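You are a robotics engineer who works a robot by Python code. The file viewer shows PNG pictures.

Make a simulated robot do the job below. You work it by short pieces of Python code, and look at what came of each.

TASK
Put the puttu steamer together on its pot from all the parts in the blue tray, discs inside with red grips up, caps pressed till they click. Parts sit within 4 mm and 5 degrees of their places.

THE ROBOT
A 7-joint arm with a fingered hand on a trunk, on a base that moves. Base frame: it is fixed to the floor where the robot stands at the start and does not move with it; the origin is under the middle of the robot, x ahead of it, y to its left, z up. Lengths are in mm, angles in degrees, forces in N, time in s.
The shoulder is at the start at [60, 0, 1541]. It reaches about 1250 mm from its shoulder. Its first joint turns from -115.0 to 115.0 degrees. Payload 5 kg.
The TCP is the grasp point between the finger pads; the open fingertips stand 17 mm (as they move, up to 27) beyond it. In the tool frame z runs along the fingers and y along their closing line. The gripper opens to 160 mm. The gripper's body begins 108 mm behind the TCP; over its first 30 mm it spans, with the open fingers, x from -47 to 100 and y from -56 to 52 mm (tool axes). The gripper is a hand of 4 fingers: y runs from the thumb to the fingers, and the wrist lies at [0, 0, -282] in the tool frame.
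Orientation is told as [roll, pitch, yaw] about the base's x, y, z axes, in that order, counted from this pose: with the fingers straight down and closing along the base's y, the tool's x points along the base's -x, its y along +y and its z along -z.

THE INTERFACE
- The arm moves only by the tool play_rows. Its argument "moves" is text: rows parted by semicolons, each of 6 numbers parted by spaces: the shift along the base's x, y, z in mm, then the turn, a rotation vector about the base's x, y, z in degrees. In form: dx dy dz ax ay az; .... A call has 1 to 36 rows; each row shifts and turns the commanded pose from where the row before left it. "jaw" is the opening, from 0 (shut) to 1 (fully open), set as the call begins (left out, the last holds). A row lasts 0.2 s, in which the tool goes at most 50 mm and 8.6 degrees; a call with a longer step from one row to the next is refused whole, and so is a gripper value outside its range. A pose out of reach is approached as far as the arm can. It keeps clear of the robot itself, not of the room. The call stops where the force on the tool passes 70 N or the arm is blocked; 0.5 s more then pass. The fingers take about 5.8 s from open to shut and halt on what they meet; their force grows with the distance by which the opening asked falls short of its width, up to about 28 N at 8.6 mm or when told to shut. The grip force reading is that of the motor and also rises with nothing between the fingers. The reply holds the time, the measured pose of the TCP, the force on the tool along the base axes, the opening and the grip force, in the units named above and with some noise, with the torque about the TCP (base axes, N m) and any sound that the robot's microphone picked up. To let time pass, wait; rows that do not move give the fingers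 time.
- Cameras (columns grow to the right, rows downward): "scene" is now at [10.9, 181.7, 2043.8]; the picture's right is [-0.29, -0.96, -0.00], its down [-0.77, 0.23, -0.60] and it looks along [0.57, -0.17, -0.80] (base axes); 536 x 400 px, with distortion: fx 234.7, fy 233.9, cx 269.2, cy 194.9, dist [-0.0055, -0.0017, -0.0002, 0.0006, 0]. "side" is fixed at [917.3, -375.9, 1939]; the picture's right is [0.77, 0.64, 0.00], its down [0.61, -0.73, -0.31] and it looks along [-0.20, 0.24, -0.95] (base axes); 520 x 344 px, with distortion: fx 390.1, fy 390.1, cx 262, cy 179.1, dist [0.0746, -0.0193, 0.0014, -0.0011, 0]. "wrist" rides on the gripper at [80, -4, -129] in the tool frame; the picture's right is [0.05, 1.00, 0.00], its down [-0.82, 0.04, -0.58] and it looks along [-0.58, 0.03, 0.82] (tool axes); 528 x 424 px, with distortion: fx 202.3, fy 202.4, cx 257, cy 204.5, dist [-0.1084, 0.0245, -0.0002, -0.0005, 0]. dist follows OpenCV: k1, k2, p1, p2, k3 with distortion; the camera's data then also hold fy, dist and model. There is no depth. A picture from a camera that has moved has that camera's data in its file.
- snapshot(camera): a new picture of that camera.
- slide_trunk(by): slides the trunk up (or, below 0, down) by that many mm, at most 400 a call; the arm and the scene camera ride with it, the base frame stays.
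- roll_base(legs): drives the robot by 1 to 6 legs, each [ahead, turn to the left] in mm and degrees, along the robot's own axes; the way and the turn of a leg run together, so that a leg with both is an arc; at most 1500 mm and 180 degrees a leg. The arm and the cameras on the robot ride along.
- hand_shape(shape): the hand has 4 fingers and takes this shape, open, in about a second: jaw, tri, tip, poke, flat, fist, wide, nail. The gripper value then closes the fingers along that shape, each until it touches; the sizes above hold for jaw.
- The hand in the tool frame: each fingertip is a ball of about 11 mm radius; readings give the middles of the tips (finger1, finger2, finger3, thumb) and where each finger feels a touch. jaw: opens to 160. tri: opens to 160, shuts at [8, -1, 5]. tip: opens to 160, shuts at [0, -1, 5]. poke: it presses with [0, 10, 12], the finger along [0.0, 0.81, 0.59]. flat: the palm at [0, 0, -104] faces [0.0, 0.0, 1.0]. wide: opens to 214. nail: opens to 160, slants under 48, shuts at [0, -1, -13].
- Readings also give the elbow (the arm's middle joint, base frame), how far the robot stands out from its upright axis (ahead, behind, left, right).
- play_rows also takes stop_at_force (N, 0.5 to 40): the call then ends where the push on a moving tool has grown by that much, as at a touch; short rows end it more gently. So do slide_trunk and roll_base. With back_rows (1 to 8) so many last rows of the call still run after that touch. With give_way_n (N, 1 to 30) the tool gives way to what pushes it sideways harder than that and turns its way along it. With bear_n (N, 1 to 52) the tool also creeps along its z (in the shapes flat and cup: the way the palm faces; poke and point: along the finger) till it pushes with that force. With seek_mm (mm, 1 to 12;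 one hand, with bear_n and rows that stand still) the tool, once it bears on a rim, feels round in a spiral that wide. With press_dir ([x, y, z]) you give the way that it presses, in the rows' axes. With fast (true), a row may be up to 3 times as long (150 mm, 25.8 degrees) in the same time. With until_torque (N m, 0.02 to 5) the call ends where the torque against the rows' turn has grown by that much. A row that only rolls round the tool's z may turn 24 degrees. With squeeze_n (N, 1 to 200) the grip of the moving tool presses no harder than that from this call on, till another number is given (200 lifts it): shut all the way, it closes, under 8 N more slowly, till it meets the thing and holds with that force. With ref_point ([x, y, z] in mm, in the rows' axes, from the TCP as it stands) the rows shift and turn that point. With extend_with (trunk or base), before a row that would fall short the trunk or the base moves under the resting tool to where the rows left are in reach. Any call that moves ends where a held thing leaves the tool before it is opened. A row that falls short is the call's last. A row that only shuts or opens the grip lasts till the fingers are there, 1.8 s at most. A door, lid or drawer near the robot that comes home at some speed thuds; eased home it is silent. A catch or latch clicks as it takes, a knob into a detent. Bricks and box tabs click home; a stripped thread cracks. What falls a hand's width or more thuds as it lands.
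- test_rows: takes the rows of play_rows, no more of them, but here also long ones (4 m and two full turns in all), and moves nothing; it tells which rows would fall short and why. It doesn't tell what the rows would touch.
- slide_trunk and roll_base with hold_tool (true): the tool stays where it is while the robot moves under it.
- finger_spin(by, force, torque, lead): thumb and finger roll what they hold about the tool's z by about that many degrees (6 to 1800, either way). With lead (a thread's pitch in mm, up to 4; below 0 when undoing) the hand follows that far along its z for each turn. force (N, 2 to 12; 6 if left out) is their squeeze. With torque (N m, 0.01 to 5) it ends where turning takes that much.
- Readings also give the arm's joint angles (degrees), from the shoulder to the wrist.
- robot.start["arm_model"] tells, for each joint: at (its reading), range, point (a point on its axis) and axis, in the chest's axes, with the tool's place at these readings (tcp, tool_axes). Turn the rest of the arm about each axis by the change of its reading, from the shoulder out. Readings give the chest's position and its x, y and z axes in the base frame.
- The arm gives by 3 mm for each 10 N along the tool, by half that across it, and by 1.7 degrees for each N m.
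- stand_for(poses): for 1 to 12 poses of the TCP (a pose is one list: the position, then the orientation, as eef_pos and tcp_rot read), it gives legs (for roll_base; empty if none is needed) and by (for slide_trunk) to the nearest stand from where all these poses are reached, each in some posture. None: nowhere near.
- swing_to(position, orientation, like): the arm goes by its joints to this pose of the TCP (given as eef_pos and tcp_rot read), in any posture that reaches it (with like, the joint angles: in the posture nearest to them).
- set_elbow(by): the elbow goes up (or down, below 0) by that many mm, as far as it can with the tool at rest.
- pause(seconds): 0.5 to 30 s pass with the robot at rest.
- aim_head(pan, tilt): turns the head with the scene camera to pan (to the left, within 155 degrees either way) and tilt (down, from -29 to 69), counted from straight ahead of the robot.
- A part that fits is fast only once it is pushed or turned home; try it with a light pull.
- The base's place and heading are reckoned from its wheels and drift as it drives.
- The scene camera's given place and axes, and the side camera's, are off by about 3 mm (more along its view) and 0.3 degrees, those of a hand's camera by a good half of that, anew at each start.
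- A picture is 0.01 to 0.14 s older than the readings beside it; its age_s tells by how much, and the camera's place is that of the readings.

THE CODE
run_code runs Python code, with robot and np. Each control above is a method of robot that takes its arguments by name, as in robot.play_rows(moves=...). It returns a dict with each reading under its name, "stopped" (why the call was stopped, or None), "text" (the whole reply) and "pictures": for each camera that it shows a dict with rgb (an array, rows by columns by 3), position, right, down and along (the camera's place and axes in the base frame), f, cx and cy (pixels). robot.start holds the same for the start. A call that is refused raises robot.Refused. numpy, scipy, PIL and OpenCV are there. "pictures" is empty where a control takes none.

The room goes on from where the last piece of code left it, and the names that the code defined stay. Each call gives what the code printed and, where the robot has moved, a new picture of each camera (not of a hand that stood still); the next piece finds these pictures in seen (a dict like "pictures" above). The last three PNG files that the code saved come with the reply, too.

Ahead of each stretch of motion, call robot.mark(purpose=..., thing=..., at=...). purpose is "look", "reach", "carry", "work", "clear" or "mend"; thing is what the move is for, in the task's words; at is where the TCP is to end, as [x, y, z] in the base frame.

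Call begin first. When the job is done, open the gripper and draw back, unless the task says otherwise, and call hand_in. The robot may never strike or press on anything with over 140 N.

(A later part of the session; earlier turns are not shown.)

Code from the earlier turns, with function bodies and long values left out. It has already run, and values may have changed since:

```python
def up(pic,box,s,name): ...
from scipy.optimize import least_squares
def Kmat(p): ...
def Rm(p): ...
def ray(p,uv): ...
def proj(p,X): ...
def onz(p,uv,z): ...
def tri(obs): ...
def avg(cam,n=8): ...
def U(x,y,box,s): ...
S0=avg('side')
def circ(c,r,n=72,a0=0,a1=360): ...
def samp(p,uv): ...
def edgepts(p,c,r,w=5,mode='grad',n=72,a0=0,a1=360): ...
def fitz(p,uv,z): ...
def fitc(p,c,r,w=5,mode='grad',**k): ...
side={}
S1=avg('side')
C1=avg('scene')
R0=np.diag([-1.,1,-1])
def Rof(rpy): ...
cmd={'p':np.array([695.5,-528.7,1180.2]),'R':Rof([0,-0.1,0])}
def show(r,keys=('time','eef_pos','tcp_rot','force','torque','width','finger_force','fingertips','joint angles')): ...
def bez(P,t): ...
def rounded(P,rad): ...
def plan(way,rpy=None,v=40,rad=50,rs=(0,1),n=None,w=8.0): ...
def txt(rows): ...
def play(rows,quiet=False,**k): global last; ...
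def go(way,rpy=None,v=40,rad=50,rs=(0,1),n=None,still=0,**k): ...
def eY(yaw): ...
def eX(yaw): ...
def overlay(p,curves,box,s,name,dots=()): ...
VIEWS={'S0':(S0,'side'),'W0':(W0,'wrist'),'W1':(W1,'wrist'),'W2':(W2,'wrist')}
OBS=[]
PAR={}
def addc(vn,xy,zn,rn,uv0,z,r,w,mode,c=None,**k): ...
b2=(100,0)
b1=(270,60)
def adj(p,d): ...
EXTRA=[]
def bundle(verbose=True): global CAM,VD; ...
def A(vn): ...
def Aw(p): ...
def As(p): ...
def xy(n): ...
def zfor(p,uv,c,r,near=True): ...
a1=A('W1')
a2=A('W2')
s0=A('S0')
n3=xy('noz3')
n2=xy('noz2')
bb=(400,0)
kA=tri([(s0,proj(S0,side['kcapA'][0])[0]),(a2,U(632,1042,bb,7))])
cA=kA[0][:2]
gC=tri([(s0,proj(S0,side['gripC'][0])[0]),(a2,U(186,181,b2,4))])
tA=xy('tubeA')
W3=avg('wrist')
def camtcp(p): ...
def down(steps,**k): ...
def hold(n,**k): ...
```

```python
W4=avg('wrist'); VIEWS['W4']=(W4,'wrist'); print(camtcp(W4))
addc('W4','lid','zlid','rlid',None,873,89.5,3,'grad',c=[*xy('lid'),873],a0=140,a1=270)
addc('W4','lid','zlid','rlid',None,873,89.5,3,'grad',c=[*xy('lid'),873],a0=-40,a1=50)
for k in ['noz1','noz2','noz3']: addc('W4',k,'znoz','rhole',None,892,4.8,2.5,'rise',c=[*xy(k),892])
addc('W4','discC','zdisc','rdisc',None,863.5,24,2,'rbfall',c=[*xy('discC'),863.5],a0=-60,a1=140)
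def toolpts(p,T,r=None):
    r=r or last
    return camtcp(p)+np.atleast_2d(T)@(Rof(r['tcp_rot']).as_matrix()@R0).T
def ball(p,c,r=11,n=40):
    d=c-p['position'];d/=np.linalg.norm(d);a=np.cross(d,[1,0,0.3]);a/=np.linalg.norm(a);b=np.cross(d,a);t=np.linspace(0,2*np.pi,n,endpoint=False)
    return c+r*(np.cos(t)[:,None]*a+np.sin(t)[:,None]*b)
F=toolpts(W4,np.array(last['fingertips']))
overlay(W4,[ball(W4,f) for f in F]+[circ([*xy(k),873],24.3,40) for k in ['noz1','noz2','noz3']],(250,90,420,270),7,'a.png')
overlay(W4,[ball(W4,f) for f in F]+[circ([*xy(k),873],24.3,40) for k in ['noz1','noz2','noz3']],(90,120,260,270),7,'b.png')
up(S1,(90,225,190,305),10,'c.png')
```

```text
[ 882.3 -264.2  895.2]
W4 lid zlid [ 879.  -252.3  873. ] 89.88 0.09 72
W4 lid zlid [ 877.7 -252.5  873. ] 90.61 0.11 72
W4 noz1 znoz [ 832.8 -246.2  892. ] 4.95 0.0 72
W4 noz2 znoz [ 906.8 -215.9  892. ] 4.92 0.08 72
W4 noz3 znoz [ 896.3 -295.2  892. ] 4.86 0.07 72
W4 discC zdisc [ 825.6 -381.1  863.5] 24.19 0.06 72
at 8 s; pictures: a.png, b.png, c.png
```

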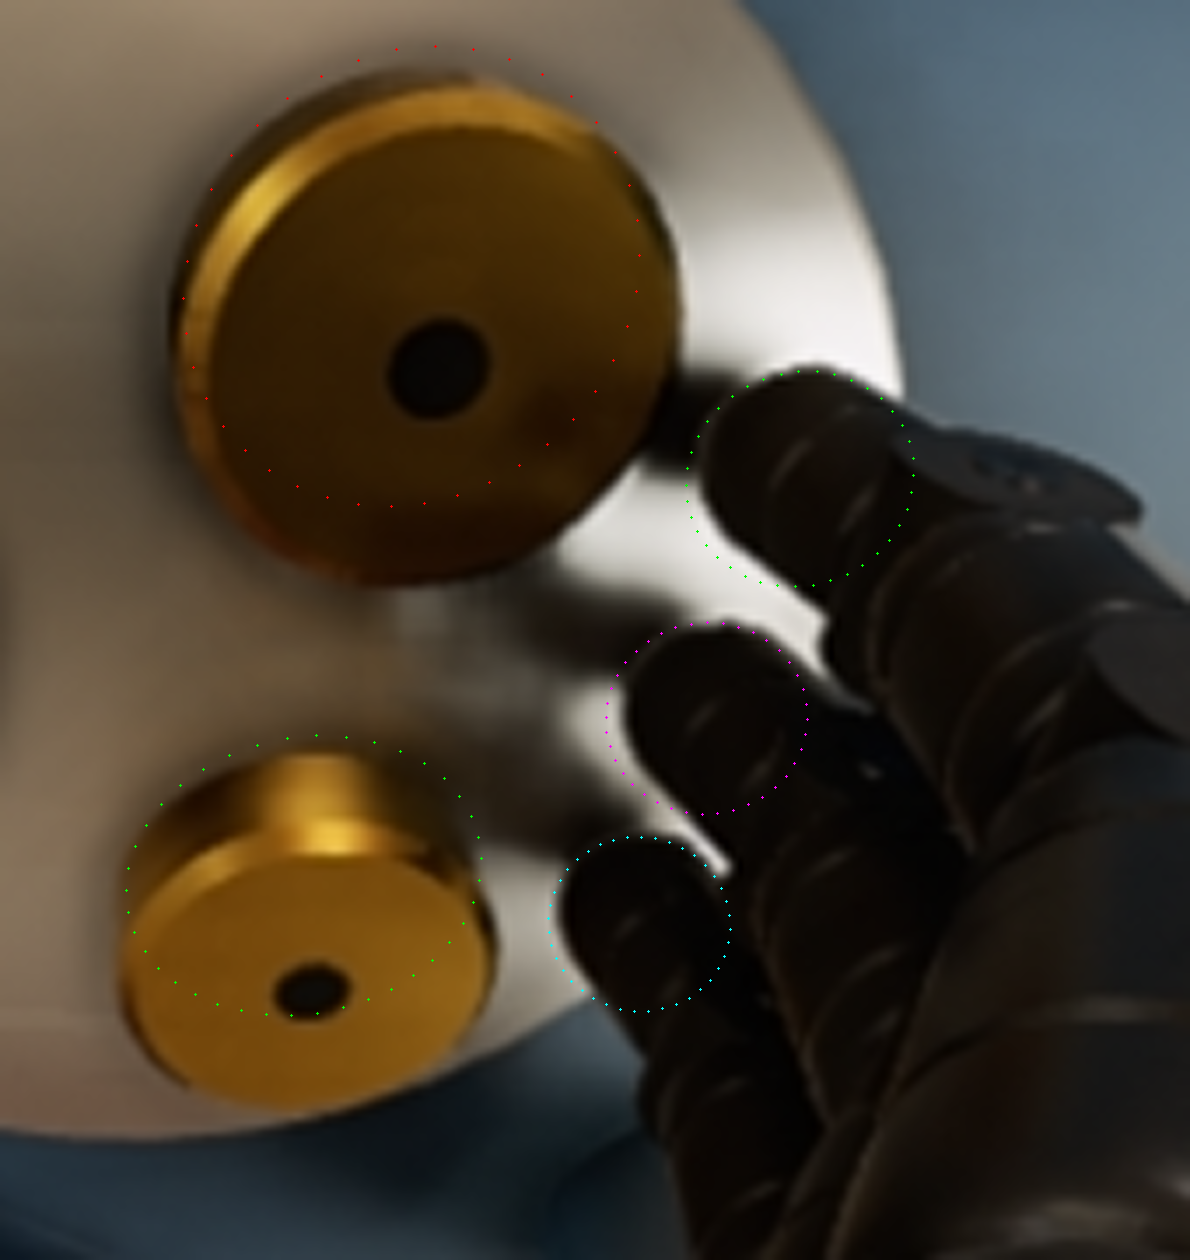

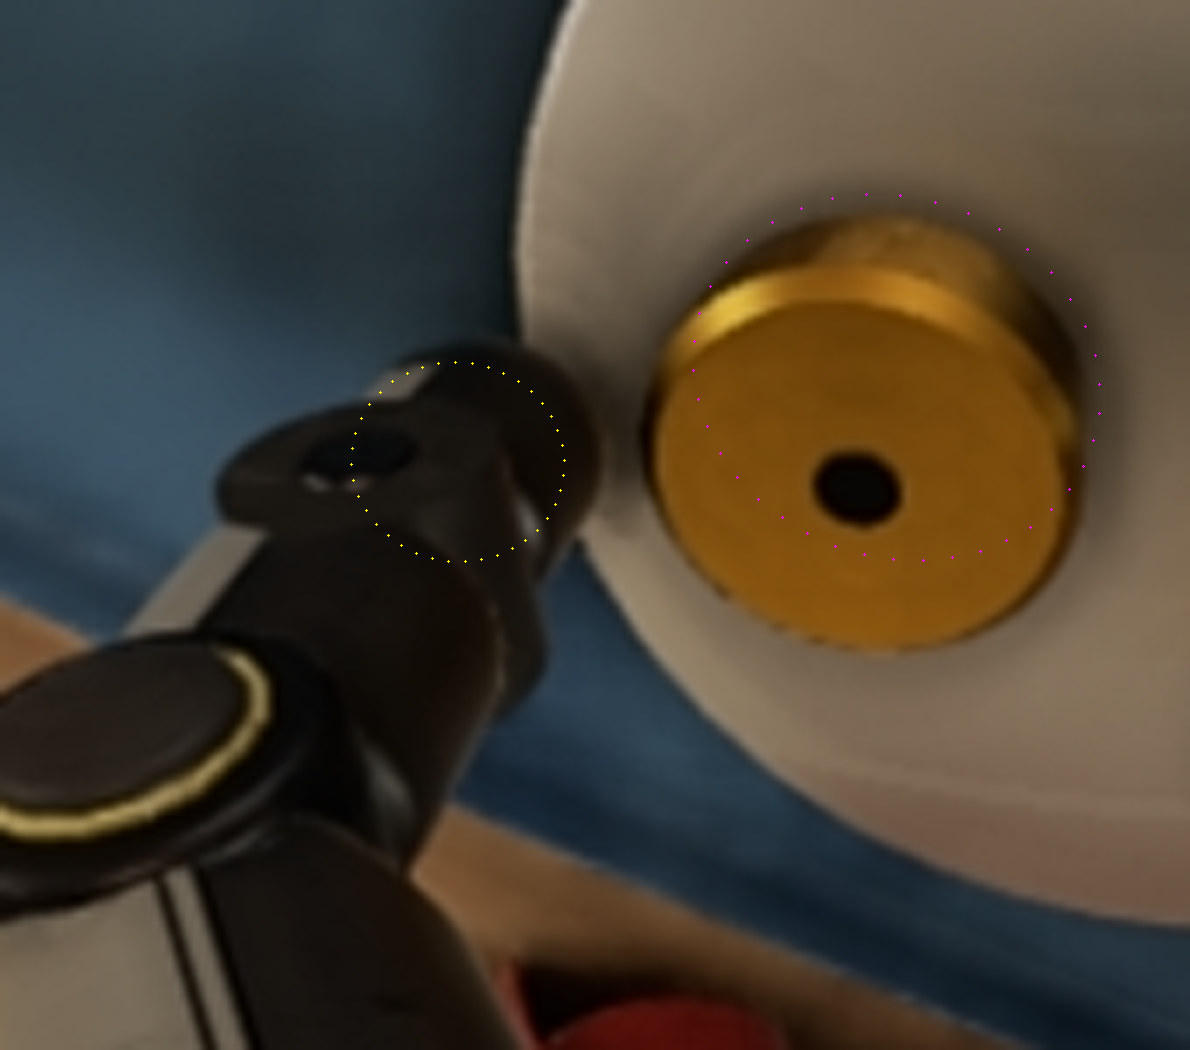

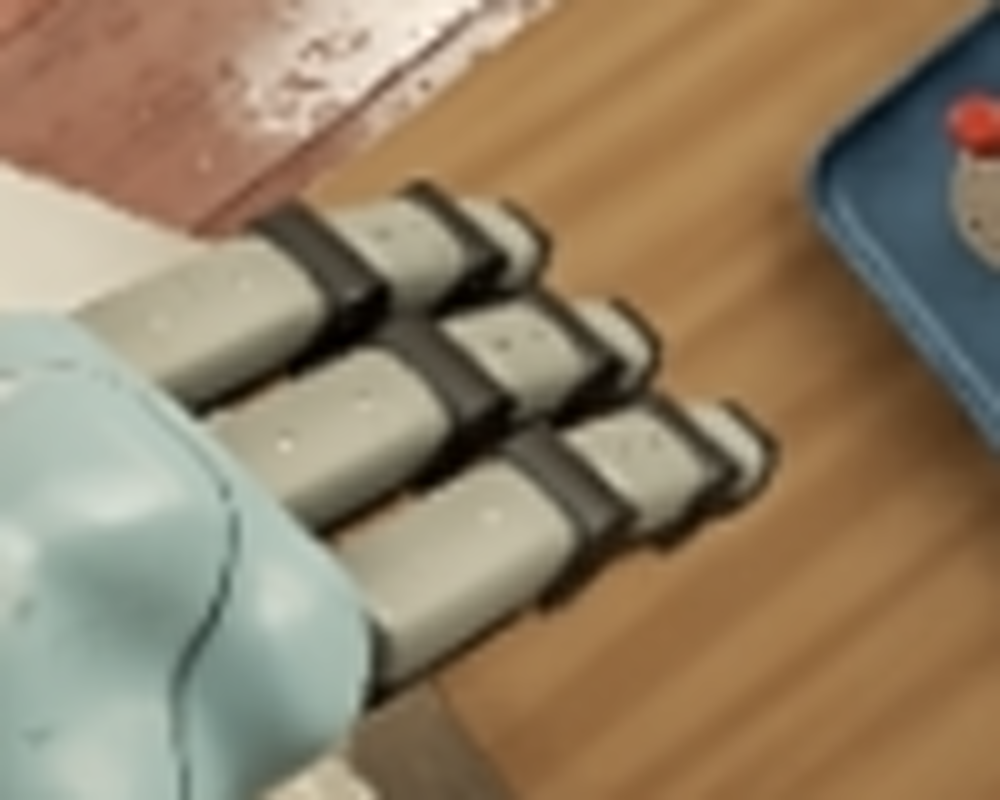

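```python
r=hold(2,jaw=102/160,squeeze_n=20)
```

```text
time: 9.8 | eef_pos: [881.4, -262.6, 897.0] | tcp_rot: [0.3, 0.1, 22.1] | force: [0.5, -2.3, 1.6] | torque: [0.23, 0.13, -0.01] | width: 107.0 | finger_force: 18.8 | fingertips: [[29.9, 67.1, 5.8], [0.3, 59.4, 6.1], [-29.6, 65.6, 6.4], [-0.3, -68.0, 3.7]] | joint angles: [28.4, 80.2, 9.8, 78.0, -24.0, 24.0, -116.6]
  > mean force: [0.4, -0.69, 1.64]
  > touch: [[33.4, 57.8, 5.7], [-1.0, 61.4, 18.4], [-32.2, 57.9, 6.1], [-0.1, -58.5, 4.4]]
  > joints allow a turn about the tool's z of: [350.0, -80.0]
  cmd [ 880.7 -262.2  896.1] [ 0.   0.  22.4] stopped: None trunk [-896.0, 94.0]
at 10 s; pictures: scene, wrist, side
```

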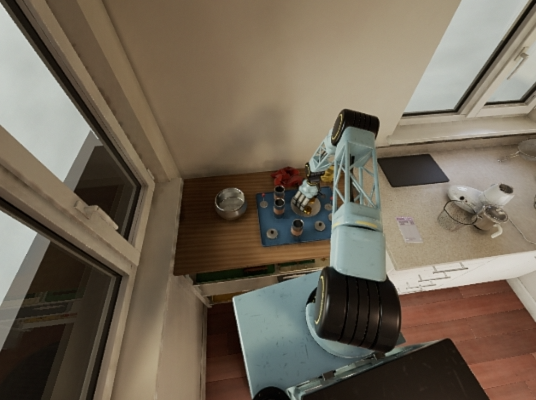

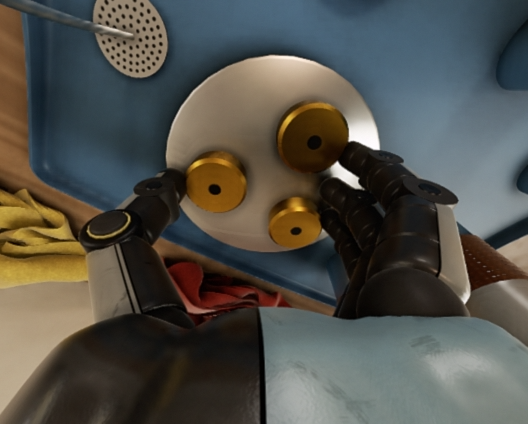

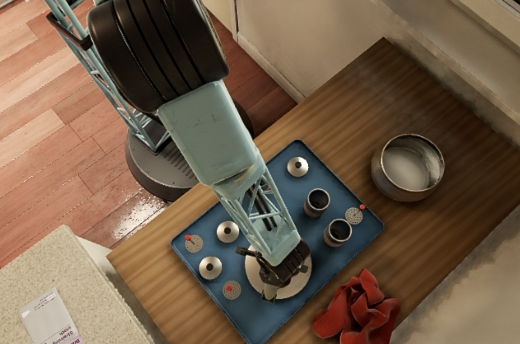

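```python
W5=avg('wrist')
robot.mark(purpose='carry',thing='steamer lid with nozzles',at=[989,172,980])
rows=np.vstack([[[0,0,3,0,0,0]]])
cmd['p']=cmd['p']+[0,0,3]; rest=plan([[881,-262,1075],[945,-10,1075]],None,v=30,rad=50); cmd['p']=cmd['p']-[0,0,3]
r=play(np.vstack([rows,rest]))
W6=avg('wrist');S6=avg('side');print(camtcp(W6))
overlay(Aw(W6),[circ([*xy('pot'),952.2],81.4,60)],(300,0,528,240),5,'a.png')
```

```text
time: 13.8 | eef_pos: [946.1, -10.7, 1072.3] | tcp_rot: [0.2, -0.1, 22.6] | force: [0.2, 0.5, -3.5] | torque: [-0.03, 0.0, 0.01] | width: 107.4 | finger_force: 18.0 | fingertips: [[30.4, 65.9, 6.8], [0.3, 59.4, 6.1], [-29.7, 66.8, 6.1], [-0.9, -67.3, 4.4]] | joint angles: [8.2, 62.9, 10.4, 88.2, -18.1, 30.5, -100.2]
  > touch: [[33.8, 59.0, 6.9], [-4.1, 62.0, 18.5], [-32.2, 59.8, 6.2], [0.3, -57.7, 4.4]]
  > joints allow a turn about the tool's z of: [330.0, -100.0]
  cmd [ 945.  -10. 1075.] [ 0.   0.  22.4] stopped: None trunk [-896.0, 94.0]
[ 944.9  -11.9 1071.9]
at 14 s; pictures: scene, wrist, side, a.png
```

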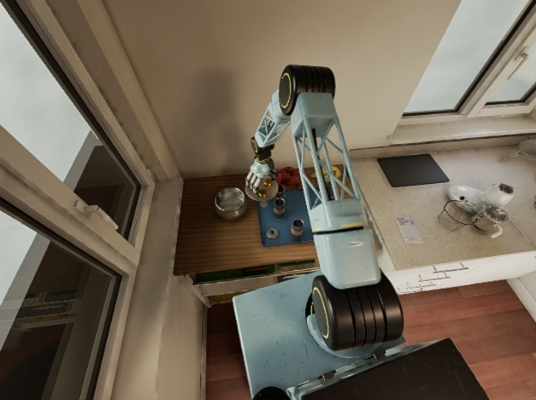

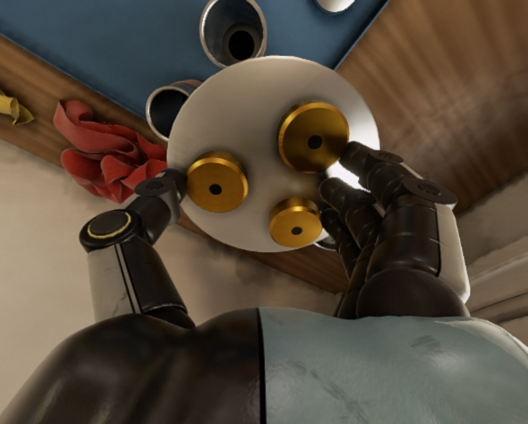

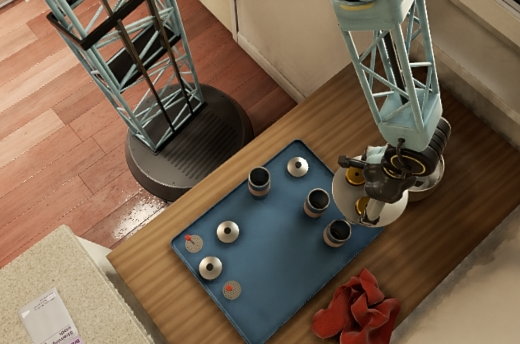

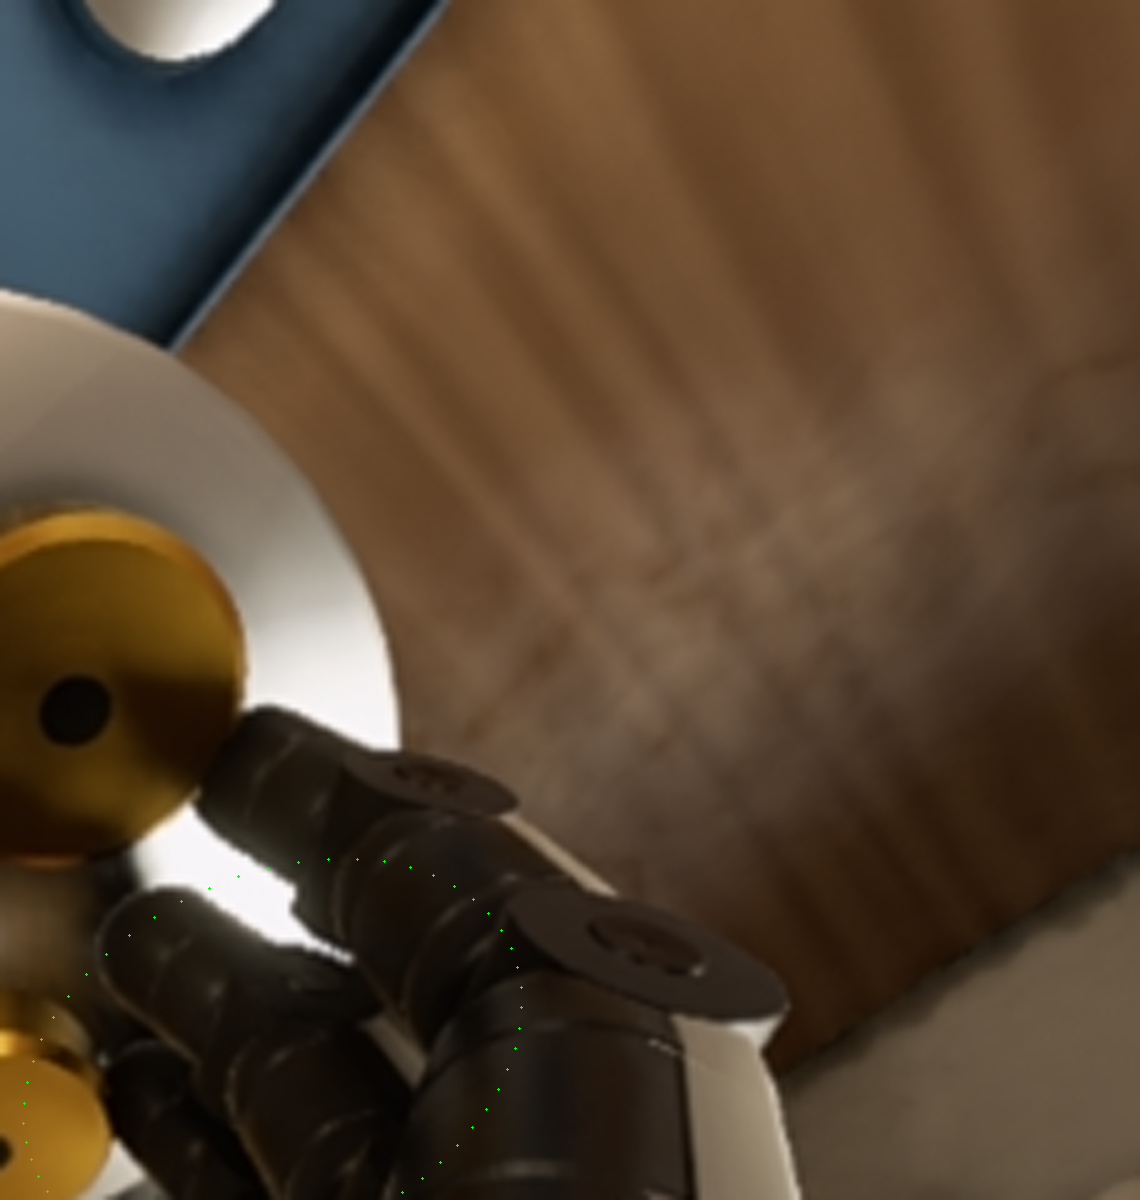

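```python
C6=avg('scene')
VIEWS['W6']=(W6,'wrist');VIEWS['S6']=(S6,'side')
L6=camtcp(W6)+12*eY(22.4)+[0,0,-22]
addc('W6','lid6','zlid6','rlid',None,L6[2],89.5,3,'grad',c=L6,a0=140,a1=270)
addc('W6','lid6','zlid6','rlid',None,L6[2],89.5,3,'grad',c=L6,a0=-40,a1=45)
addc('W6','tubeB','ztube','rtube',None,994,27,4,'peak',c=[*xy('tubeB'),994],a0=70,a1=160)
addc('W6','tubeB','ztube','rtube',None,994,27,4,'peak',c=[*xy('tubeB'),994],a0=240,a1=360)
addc('W6','tubeC','ztube','rtube',None,994,27,4,'peak',c=[*xy('tubeC'),994],a0=170,a1=350)
overlay(W6,[circ([*xy('pot'),952.2],81.4,120)],(130,0,390,270),5,'a.png',[o[4] for o in OBS if o[0]=='W6'])
overlay(As(S6),[circ(L6,89.6,60)],(320,125,460,240),9,'b.png')
overlay(C6,[circ(L6,89.6,60),circ([*xy('pot'),952.2],81.4,60)]+[circ([*xy(k),992],27,20) for k in ['tubeA','tubeB','tubeC']],(205,160,315,245),11,'c.png')
```

```text
W6 lid6 zlid6 [ 940.     0.9 1049.9] 88.66 0.1 72
W6 lid6 zlid6 [ 940.9    1.  1049.9] 88.66 0.1 72
W6 tubeB ztube [855.6 -73.9 994. ] 24.17 0.26 69
W6 tubeB ztube [858.4 -75.5 994. ] 24.97 0.17 72
W6 tubeC ztube [ 943.6 -103.7  994. ] 26.07 0.3 72
at 14 s; pictures: a.png, b.png, c.png
```

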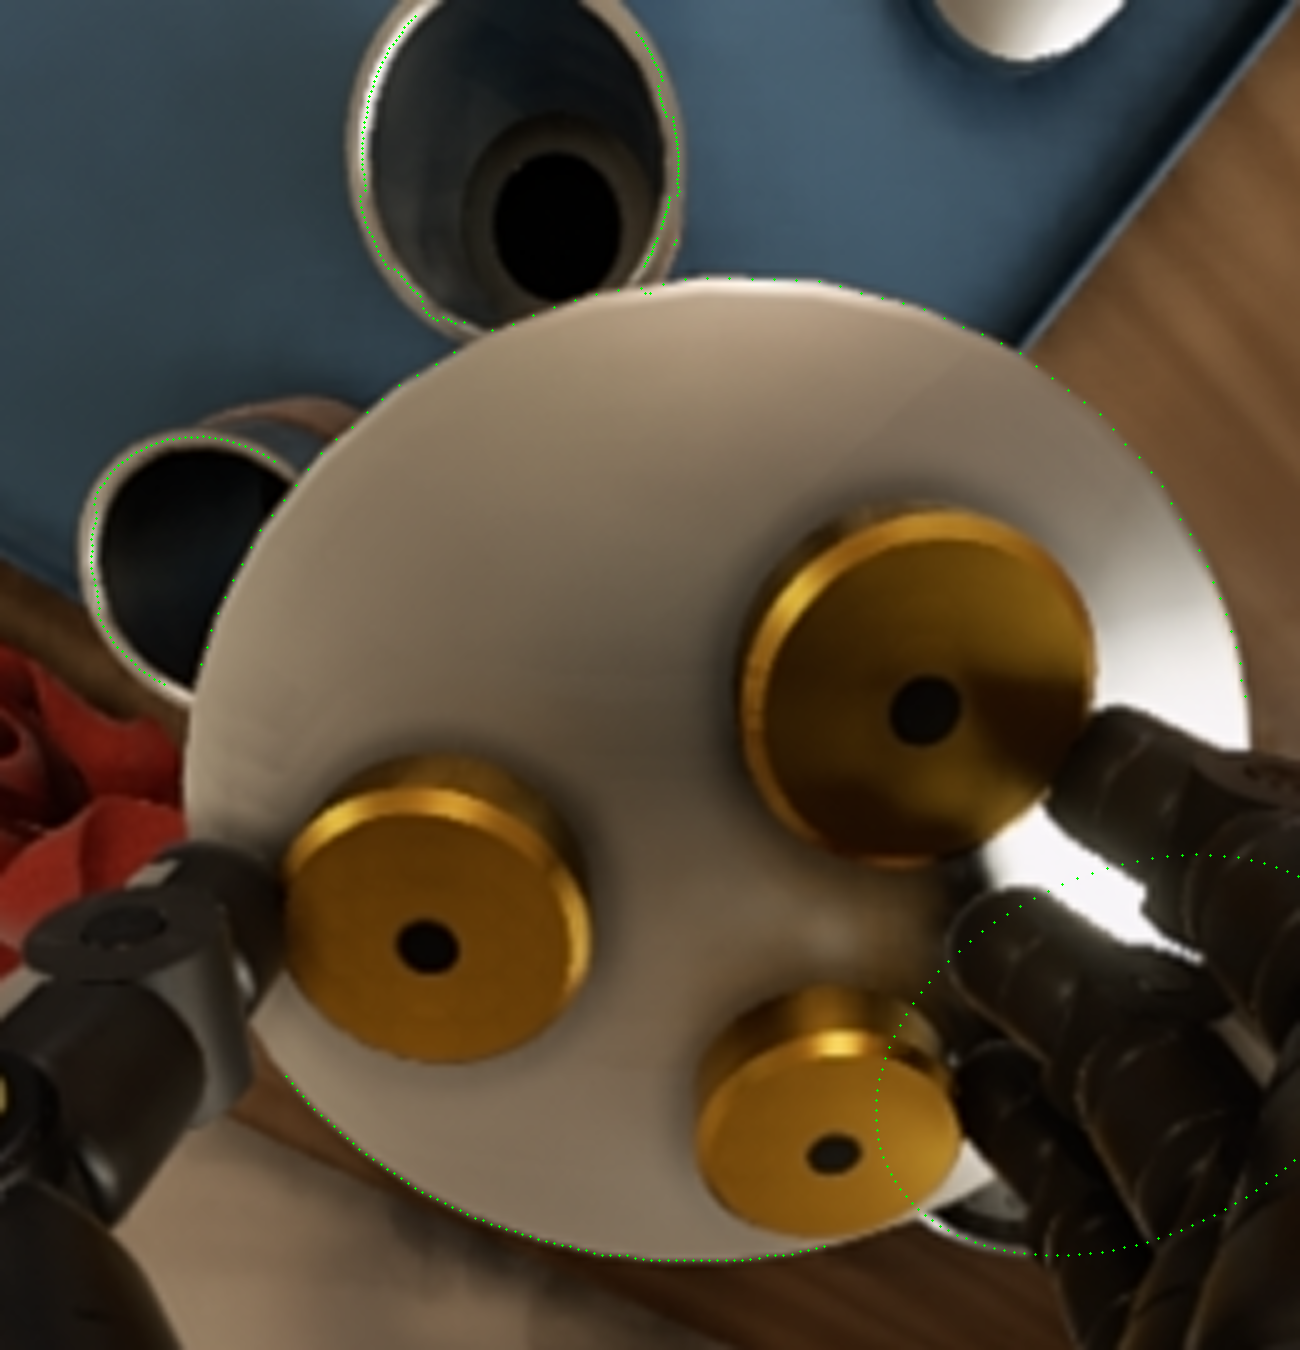

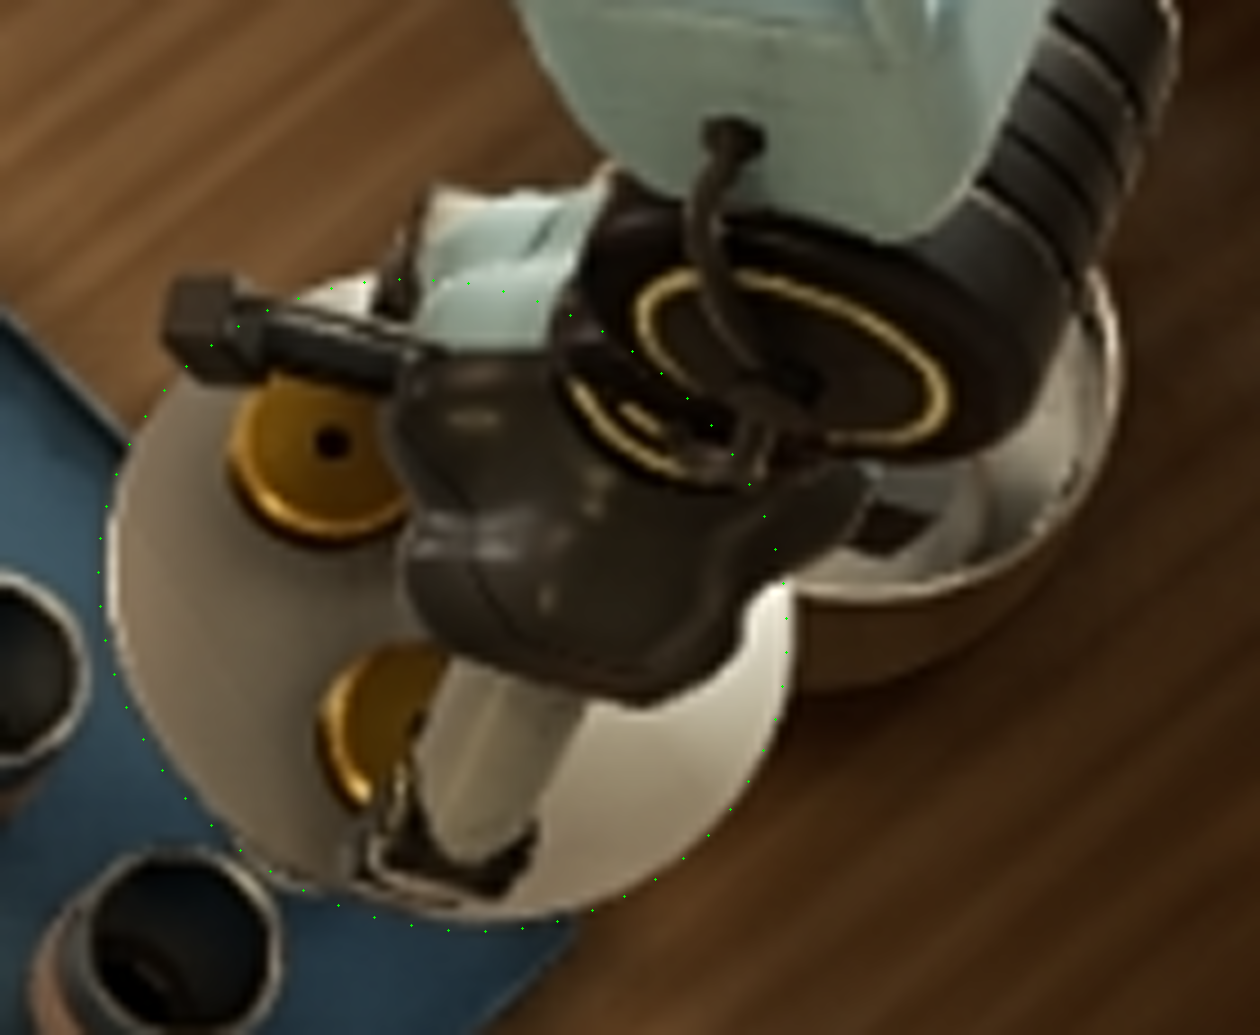

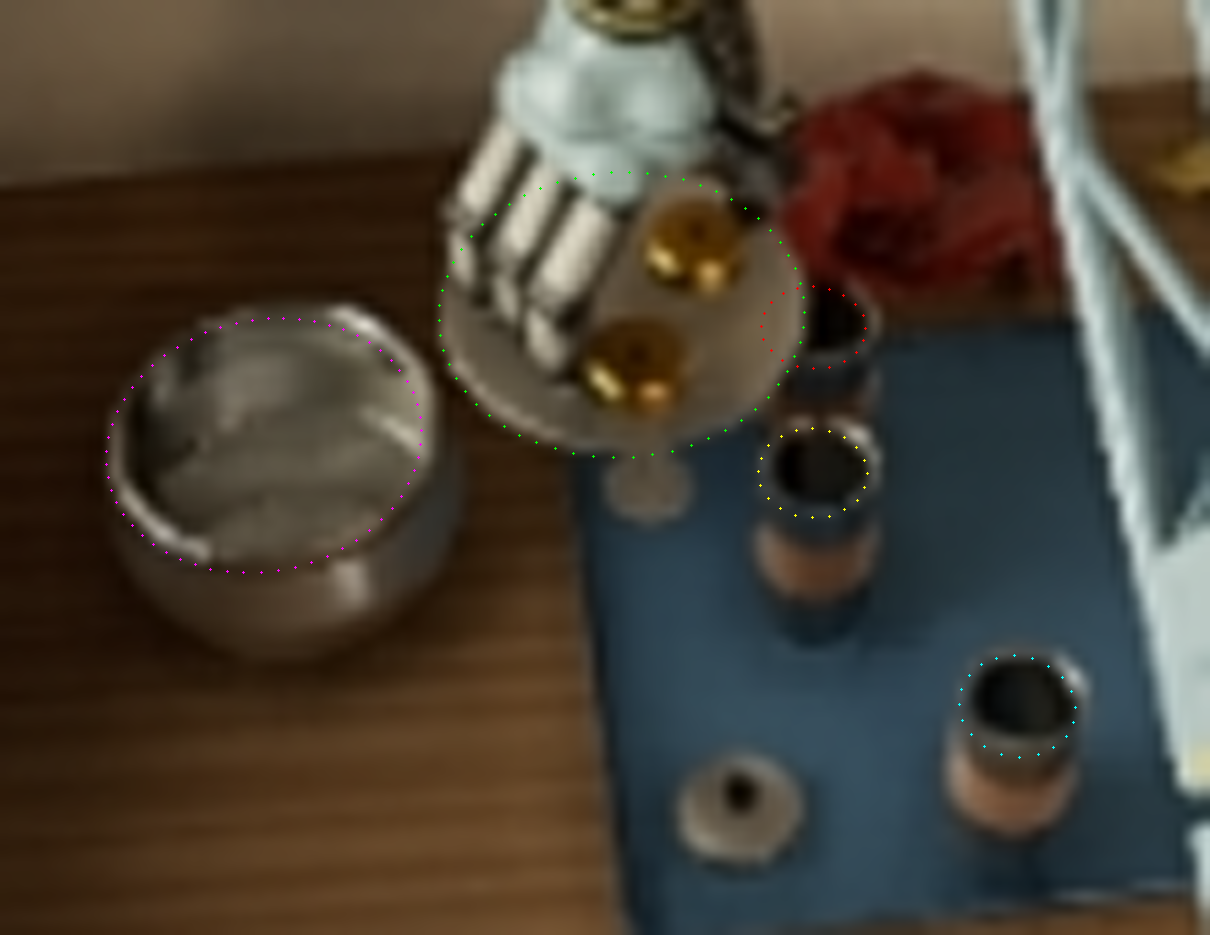

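```python
OBS[:]=[o for o in OBS if not (o[0]=='W6' and o[1].startswith('tube'))]
for a in [(70,160),(240,360)]:
    addc('W6','tubeB','ztube','rtin',None,994,24.5,2.5,'rise',c=[*xy('tubeB'),994],a0=a[0],a1=a[1])
addc('W6','tubeC','ztube','rtin',None,994,24.5,2.5,'rise',c=[*xy('tubeC'),994],a0=170,a1=350)
addc('W6','tubeC','ztube','rtout',None,994,28,2,'fall',c=[*xy('tubeC'),994],a0=210,a1=350)
addc('W6','tubeB','ztube','rtout',None,994,28,2,'fall',c=[*xy('tubeB'),994],a0=240,a1=360)
def addraw(vn,xyn,zn,rn,uv): OBS.append((vn,xyn,zn,rn,np.array(uv)))
addraw('W6','pot','zpot','rSzpot',[U(*u,(130,0),5) for u in [(925,1215),(945,1228),(975,1241),(1000,1247),(1020,1251)]])
s6=As(S6); addraw('S6','lid6','zlid6','rSzlid',np.vstack([edgepts(s6,L6+[1,1,0],89.6,4,'fall',a0=a,a1=b,n=30) for a,b in [(190,260),(320,395)]]))
VIEWS['C6']=(C6,'scene');VIEWS['C1']=(C1,'scene')
addc('C6','lid6','zlid6','rCl',None,L6[2],89.5,7,'fall',c=L6,a0=100,a1=215)
addc('C1','lid','zlid','rCl',None,873,89.5,7,'rbfall',c=[880,-256,873])
for v in ['C6','C1']:
    addc(v,'pot','zpot','rSzpot',None,952,81,6,'peak',c=[989,178,952],a0=80,a1=150,n=20);o1=OBS.pop()
    p=VIEWS[v][0]; uv=np.vstack([edgepts(p,[989,178,952],81,7,'peak',a0=a,a1=b,n=20) for a,b in [(85,145),(275,325)]]); addraw(v,'pot','zpot','rSzpot',uv); print(fitz(p,uv,952))
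    addc(v,'discA','zdisc','rCd',None,864,24,7,'rbfall',c=[958,-14,864])
    for k in ['tubeA','tubeB']: addc(v,k,'ztube','rCt',None,992,23,6,'rise',c=[*(xy(k)+[3,-4]),992])
for k in ['discB','discC']: addc('C1',k,'zdisc','rCd',None,864,24,7,'rbfall',c=[*(xy(k)+[2,-4]),864])
def bundle(verbose=True,resid=True):
    global CAM,VD
    used=set()
    for o in OBS: used|={o[1]+'.x',o[1]+'.y',o[2],o[3]}
    names=[n for n in PAR if n in used]; vs=list(VIEWS); cams=['wrist','side','scene']
    x0=np.r_[[PAR[n] for n in names],np.concatenate([CAM.get(c,np.zeros(6)) for c in cams]),np.concatenate([VD.get(v,np.zeros(6)) for v in vs])]
    def unpack(x):
        P=dict(zip(names,x)); o=len(names); C={c:x[o+6*i:o+6*i+6] for i,c in enumerate(cams)}; o+=18
        V={v:x[o+6*i:o+6*i+6] for i,v in enumerate(vs)}; return P,C,V
    und=[]
    for vn,xy_,zn,rn,uv in OBS:
        p=VIEWS[vn][0]; und.append(np.array([Rm(p)@ray(p,u)[1] for u in uv]))
    def res(x,per=False):
        P,C,V=unpack(x); out=[]; A={v:adj(VIEWS[v][0],C[VIEWS[v][1]]+V[v]) for v in vs}
        for (vn,xy_,zn,rn,uv),d in zip(OBS,und):
            p=A[vn]; D=d@np.array([p['right'],p['down'],p['along']]); t=(P[zn]-p['position'][2])/D[:,2]; X=p['position']+D*t[:,None]
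            dv=X[:,:2]-[P[xy_+'.x'],P[xy_+'.y']]; nr=np.linalg.norm(dv,axis=1); n=dv/nr[:,None]
            amp=np.sqrt(1+((n*D[:,:2]).sum(1)/D[:,2])**2)
            e=(nr-P[rn])/amp/t*p['f']
            e=np.sign(e)*np.sqrt(.25*np.log1p(e*e/.25))
            out.append(e/(0.14*np.sqrt(len(e)/2)))
        if per: return out
        out+= [C['wrist']/[1.5,1.5,2.5,.17,.17,.17],C['side']/[3.5,3.5,6,.3,.3,.3],C['scene']/[3,3,6,.3,.3,.3]]
        for v in vs: out.append(V[v]/(np.array([.7,.7,.7,.07,.07,.07])*(3 if v=='W0' else .02 if v[0]=='S' else 1)))
        for f in EXTRA: out.append(np.atleast_1d(f(P,C)))
        return np.concatenate(out)
    s=least_squares(res,x0,max_nfev=15,ftol=1e-4); P,CAM,VD=unpack(s.x); PAR.update(P)
    sd=np.sqrt(np.diag(np.linalg.pinv(s.jac.T@s.jac)))
    if verbose:
        print('; '.join(f'{n} {P[n]:.1f}±{sd[i]:.1f}' for i,n in enumerate(names)))
        print({k:np.round(v,2).tolist() for k,v in CAM.items()},'cost',round(s.cost,1))
        if resid: print([(o[0],o[1],round(float(np.linalg.norm(e)),1)) for o,e in zip(OBS,res(s.x,True)) if np.linalg.norm(e)>2])
bundle()
EXTRA.append(lambda P,C:(P['zlid']-876.5)/1.5)
bundle()
print(A('W6')['position']-W6['position'],VD['W6'])
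```

```text
W6 tubeB ztube [857.9 -75.3 994. ] 24.5 0.08 72
W6 tubeB ztube [858.  -75.2 994. ] 24.27 0.08 72
W6 tubeC ztube [ 943.5 -103.   994. ] 24.69 0.09 72
W6 tubeC ztube [ 944.2 -103.9  994. ] 27.57 0.06 71
W6 tubeB ztube [860.1 -76.2 994. ] 25.37 0.13 72
C6 lid6 zlid6 [ 945.6   -3.5 1049.9] 92.47 0.47 71
C1 lid zlid [ 880.3 -257.7  873. ] 89.91 0.28 69
C6 pot zpot [989.9 180.8 952. ] 77.6 0.28 20
(array([992.2, 178.1, 952. ]), np.float64(80.94840582263369), np.float64(0.3377240711969094))
C6 discA zdisc [957.3 -15.6 864. ] 22.64 0.24 65
C6 tubeA ztube [ 707.4 -128.9  992. ] 22.85 0.98 72
C6 tubeB ztube [860.1 -79.2 992. ] 23.21 0.37 72
C1 pot zpot [989.  182.7 952. ] 75.61 0.44 20
(array([990.2, 177.4, 952. ]), np.float64(80.92416346371733), np.float64(0.6474955921888252))
C1 discA zdisc [958.2 -15.6 864. ] 23.47 0.57 72
C1 tubeA ztube [ 706.3 -128.5  992. ] 23.0 0.42 72
C1 tubeB ztube [860.9 -78.8 992. ] 22.75 0.38 72
C1 discB zdisc [ 667.1 -359.8  864. ] 23.23 0.35 72
C1 discC zdisc [ 827. -385.  864.] 23.63 0.45 72
lid.x 876.2±1.6; lid.y -252.9±1.5; zlid 874.7±2.2; rSzlid 89.1±0.3; pot.x 983.6±1.8; pot.y 179.9±1.9; zpot 953.7±2.3; rSzpot 80.9±0.3; noz1.x 830.5±1.6; noz1.y -246.9±1.4; znoz 893.4±2.2; rSznoz 4.7±0.2; noz2.x 904.1±1.7; noz2.y -216.6±1.5; noz3.x 893.6±1.7; noz3.y -295.5±1.4; tubeA.x 704.6±1.5; tubeA.y -125.8±1.4; ztube 992.2±2.1; rSztube 26.8±0.2; tubeB.x 857.5±1.6; tubeB.y -75.7±1.4; tubeC.x 944.5±1.6; tubeC.y -104.4±1.5; discA.x 954.2±1.8; discA.y -11.7±1.7; zdisc 864.8±2.2; rSzdisc 24.0±0.2; discB.x 664.6±1.6; discB.y -355.9±1.4; discC.x 823.6±1.6; discC.y -380.9±1.5; rlid 89.1±0.4; rhole 4.9±0.0; rdisc 24.0±0.1; rhole1 4.7±0.3; rtube 27.0±0.3; lid6.x 940.0±1.6; lid6.y 0.9±1.5; zlid6 1050.7±2.1; rtin 24.7±0.1; rtout 28.0±0.2; rCl 90.0±0.6; rCd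 23.2±0.3; rCt 23.0±0.3
{'wrist': [-0.19, -0.75, -1.21, 0.08, -0.07, 0.08], 'side': [2.71, -2.91, 2.12, -0.17, -0.16, 0.01], 'scene': [-0.3, -0.16, 0.02, 0.14, 0.09, 0.1]} cost 73.1
[('S0', 'pot', 2.2), ('S0', 'tubeA', 2.1), ('W1', 'pot', 2.2), ('W6', 'lid6', 2.2), ('W6', 'tubeC', 3.0), ('W6', 'tubeB', 5.1), ('C6', 'tubeA', 2.3)]
lid.x 875.8±1.6; lid.y -253.1±1.4; zlid 875.9±1.2; rSzlid 89.0±0.3; pot.x 983.2±1.7; pot.y 179.6±1.8; zpot 954.8±1.5; rSzpot 80.8±0.3; noz1.x 830.2±1.5; noz1.y -247.1±1.4; znoz 894.6±1.3; rSznoz 4.7±0.2; noz2.x 903.7±1.6; noz2.y -216.7±1.5; noz3.x 893.2±1.6; noz3.y -295.6±1.4; tubeA.x 704.3±1.4; tubeA.y -125.9±1.3; ztube 993.3±1.3; rSztube 26.8±0.2; tubeB.x 857.2±1.5; tubeB.y -75.9±1.4; tubeC.x 944.2±1.5; tubeC.y -104.6±1.4; discA.x 953.8±1.7; discA.y -12.0±1.6; zdisc 866.0±1.4; rSzdisc 24.0±0.2; discB.x 664.3±1.5; discB.y -356.0±1.4; discC.x 823.3±1.6; discC.y -381.0±1.4; rlid 89.0±0.3; rhole 4.9±0.0; rdisc 24.0±0.1; rhole1 4.7±0.3; rtube 26.9±0.3; lid6.x 939.6±1.5; lid6.y 0.6±1.5; zlid6 1051.9±1.3; rtin 24.7±0.1; rtout 28.0±0.2; rCl 89.9±0.6; rCd 23.2±0.3; rCt 23.0±0.3
{'wrist': [-0.15, -0.46, -2.23, 0.09, -0.07, 0.08], 'side': [2.56, -3.22, 1.53, -0.17, -0.15, 0.01], 'scene': [-0.26, -0.28, -0.34, 0.13, 0.08, 0.1]} cost 73.3
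[('S0', 'pot', 2.2), ('S0', 'tubeA', 2.1), ('W1', 'pot', 2.2), ('W6', 'lid6', 2.2), ('W6', 'tubeC', 3.0), ('W6', 'tubeB', 5.1), ('C6', 'tubeA', 2.3)]
[-0.9 -0.7  1.7] [-0.1  0.5  0.2  0.  -0.  -0. ]
at 14 s; pictures: none, as the robot has not moved
```

```python
T=cmd['p']+[43.6,179.0,-74]
robot.mark(purpose='carry',thing='steamer lid with nozzles',at=[float(T[0]),float(T[1]),978])
r=go([[T[0],T[1],1065],T],None,v=30,rad=55,still=2)
W7=avg('wrist');S7=avg('side');C7=avg('scene');print(camtcp(W7))
L7=np.array([*xy('pot'),PAR['zlid6']-74])
overlay(As(S7),[circ(L7,89,60),circ([*xy('pot'),954.8],80.8,60)],(350,110,480,220),9,'b.png')
def Ac(p): return adj(p,CAM['scene'])
overlay(Ac(C7),[circ(L7,89,60),circ([*xy('pot'),954.8],80.8,60)],(200,165,265,230),16,'c.png')
```

```text
time: 16.6 | eef_pos: [989.4, 169.2, 1000.1] | tcp_rot: [0.2, -0.2, 22.6] | force: [0.1, -0.4, -2.7] | torque: [-0.01, 0.01, 0.01] | width: 107.4 | finger_force: 18.0 | fingertips: [[30.4, 65.9, 6.8], [0.3, 59.4, 6.1], [-29.7, 66.8, 6.1], [-0.9, -67.3, 4.4]] | joint angles: [-6.0, 74.4, 10.4, 71.9, -17.2, 35.2, -89.4]
  > mean force: [0.14, 0.53, -3.6]
  > touch: [[33.2, 59.3, 6.4], [-4.2, 62.8, 18.6], [-32.2, 58.1, 6.2], [-0.1, -57.6, 3.9]]
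  > joints allow a turn about the tool's z of: [310.0, -100.0]
  cmd [ 988.6  169.  1001. ] [ 0.   0.  22.4] stopped: None trunk [-896.0, 94.0]
[ 990.1  169.9 1000.1]
at 17 s; pictures: scene, wrist, side, b.png, c.png
```

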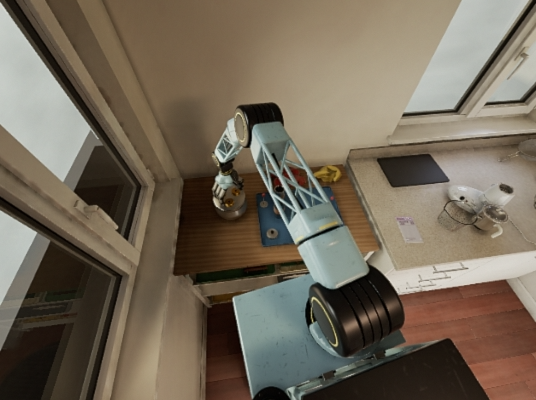

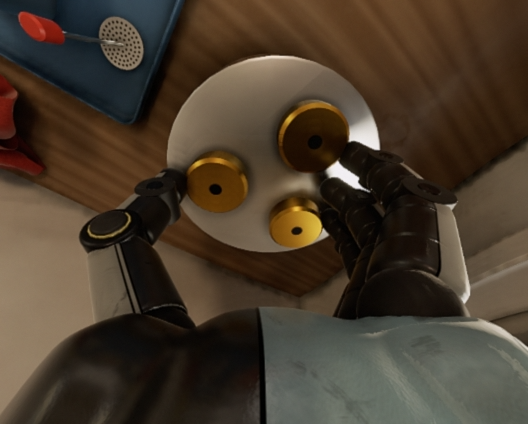

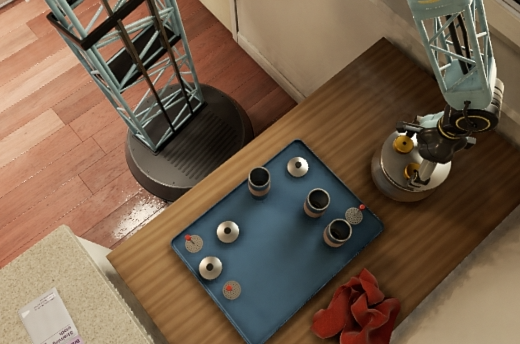

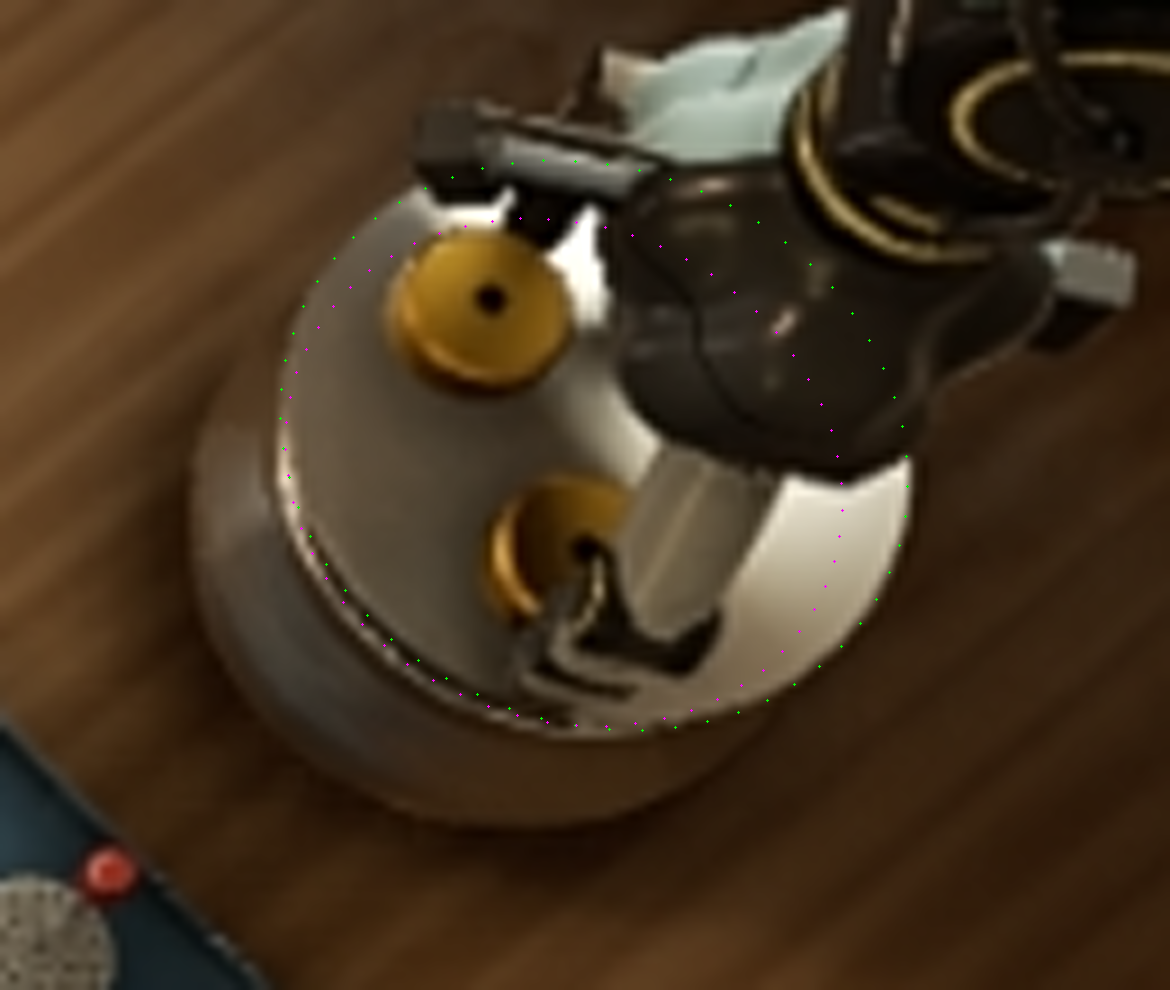

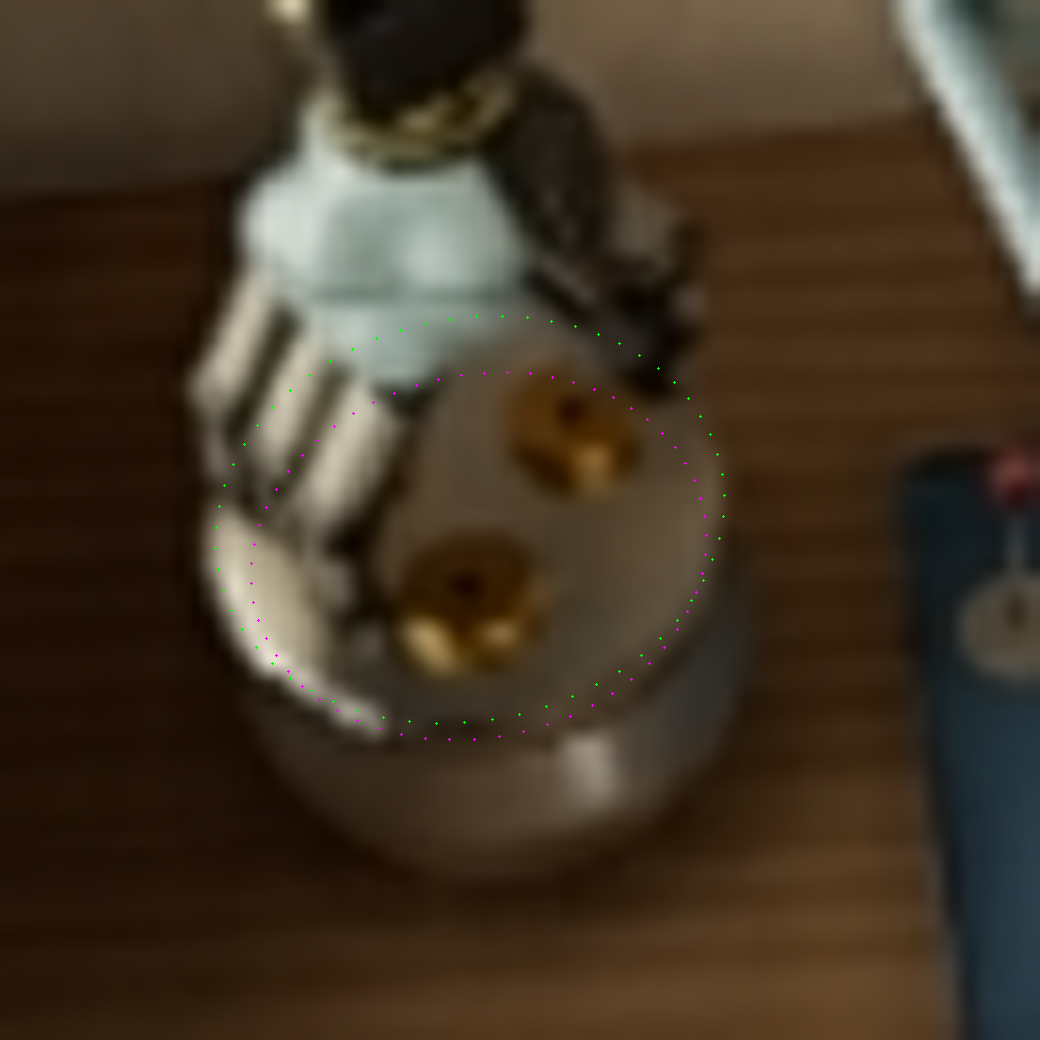

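```python
r=down([4,4,3,3,2,2,2,2,1.5,1.5,1.5,1.5,1,1],stop_at_force=6)
W8=avg('wrist');S8=avg('side');C8=avg('scene');print(camtcp(W8))
L8=np.array([*xy('pot'),r['eef_pos'][2]-20.5])
overlay(As(S8),[circ(L8,89,60),circ([*xy('pot'),954.8],80.8,60)],(350,110,480,220),9,'b.png')
```

```text
time: 19.5 | eef_pos: [989.1, 170.0, 976.9] | tcp_rot: [0.2, 0.1, 22.4] | force: [0.5, -0.8, -1.1] | torque: [-0.05, 0.02, -0.05] | width: 106.8 | finger_force: 17.0 | fingertips: [[30.1, 65.5, 5.5], [0.3, 59.4, 6.1], [-29.9, 66.2, 5.3], [-0.1, -68.2, 3.9]] | joint angles: [-6.1, 76.8, 10.5, 69.8, -17.4, 35.1, -89.5]
  > touch: [[32.8, 57.0, 6.1], [-1.3, 62.4, 18.2], [-31.4, 57.7, 6.5], [-0.6, -58.2, 4.1]]
  > joints allow a turn about the tool's z of: [310.0, -100.0]
  > stopped in row 12: the force on the tool changed by as much as was asked; the commanded pose now lies on the row's line, as far along as the tool got
  cmd [988.6 169.  976.9] [ 0.   0.  22.4] stopped: stopped in row 12: the force on the tool changed by as much as was asked; the commanded pose now lies on the row's line, as far along as the tool got trunk [-896.0, 94.0]
[990.3 168.  976.9]
at 19 s; pictures: scene, wrist, side, b.png
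```

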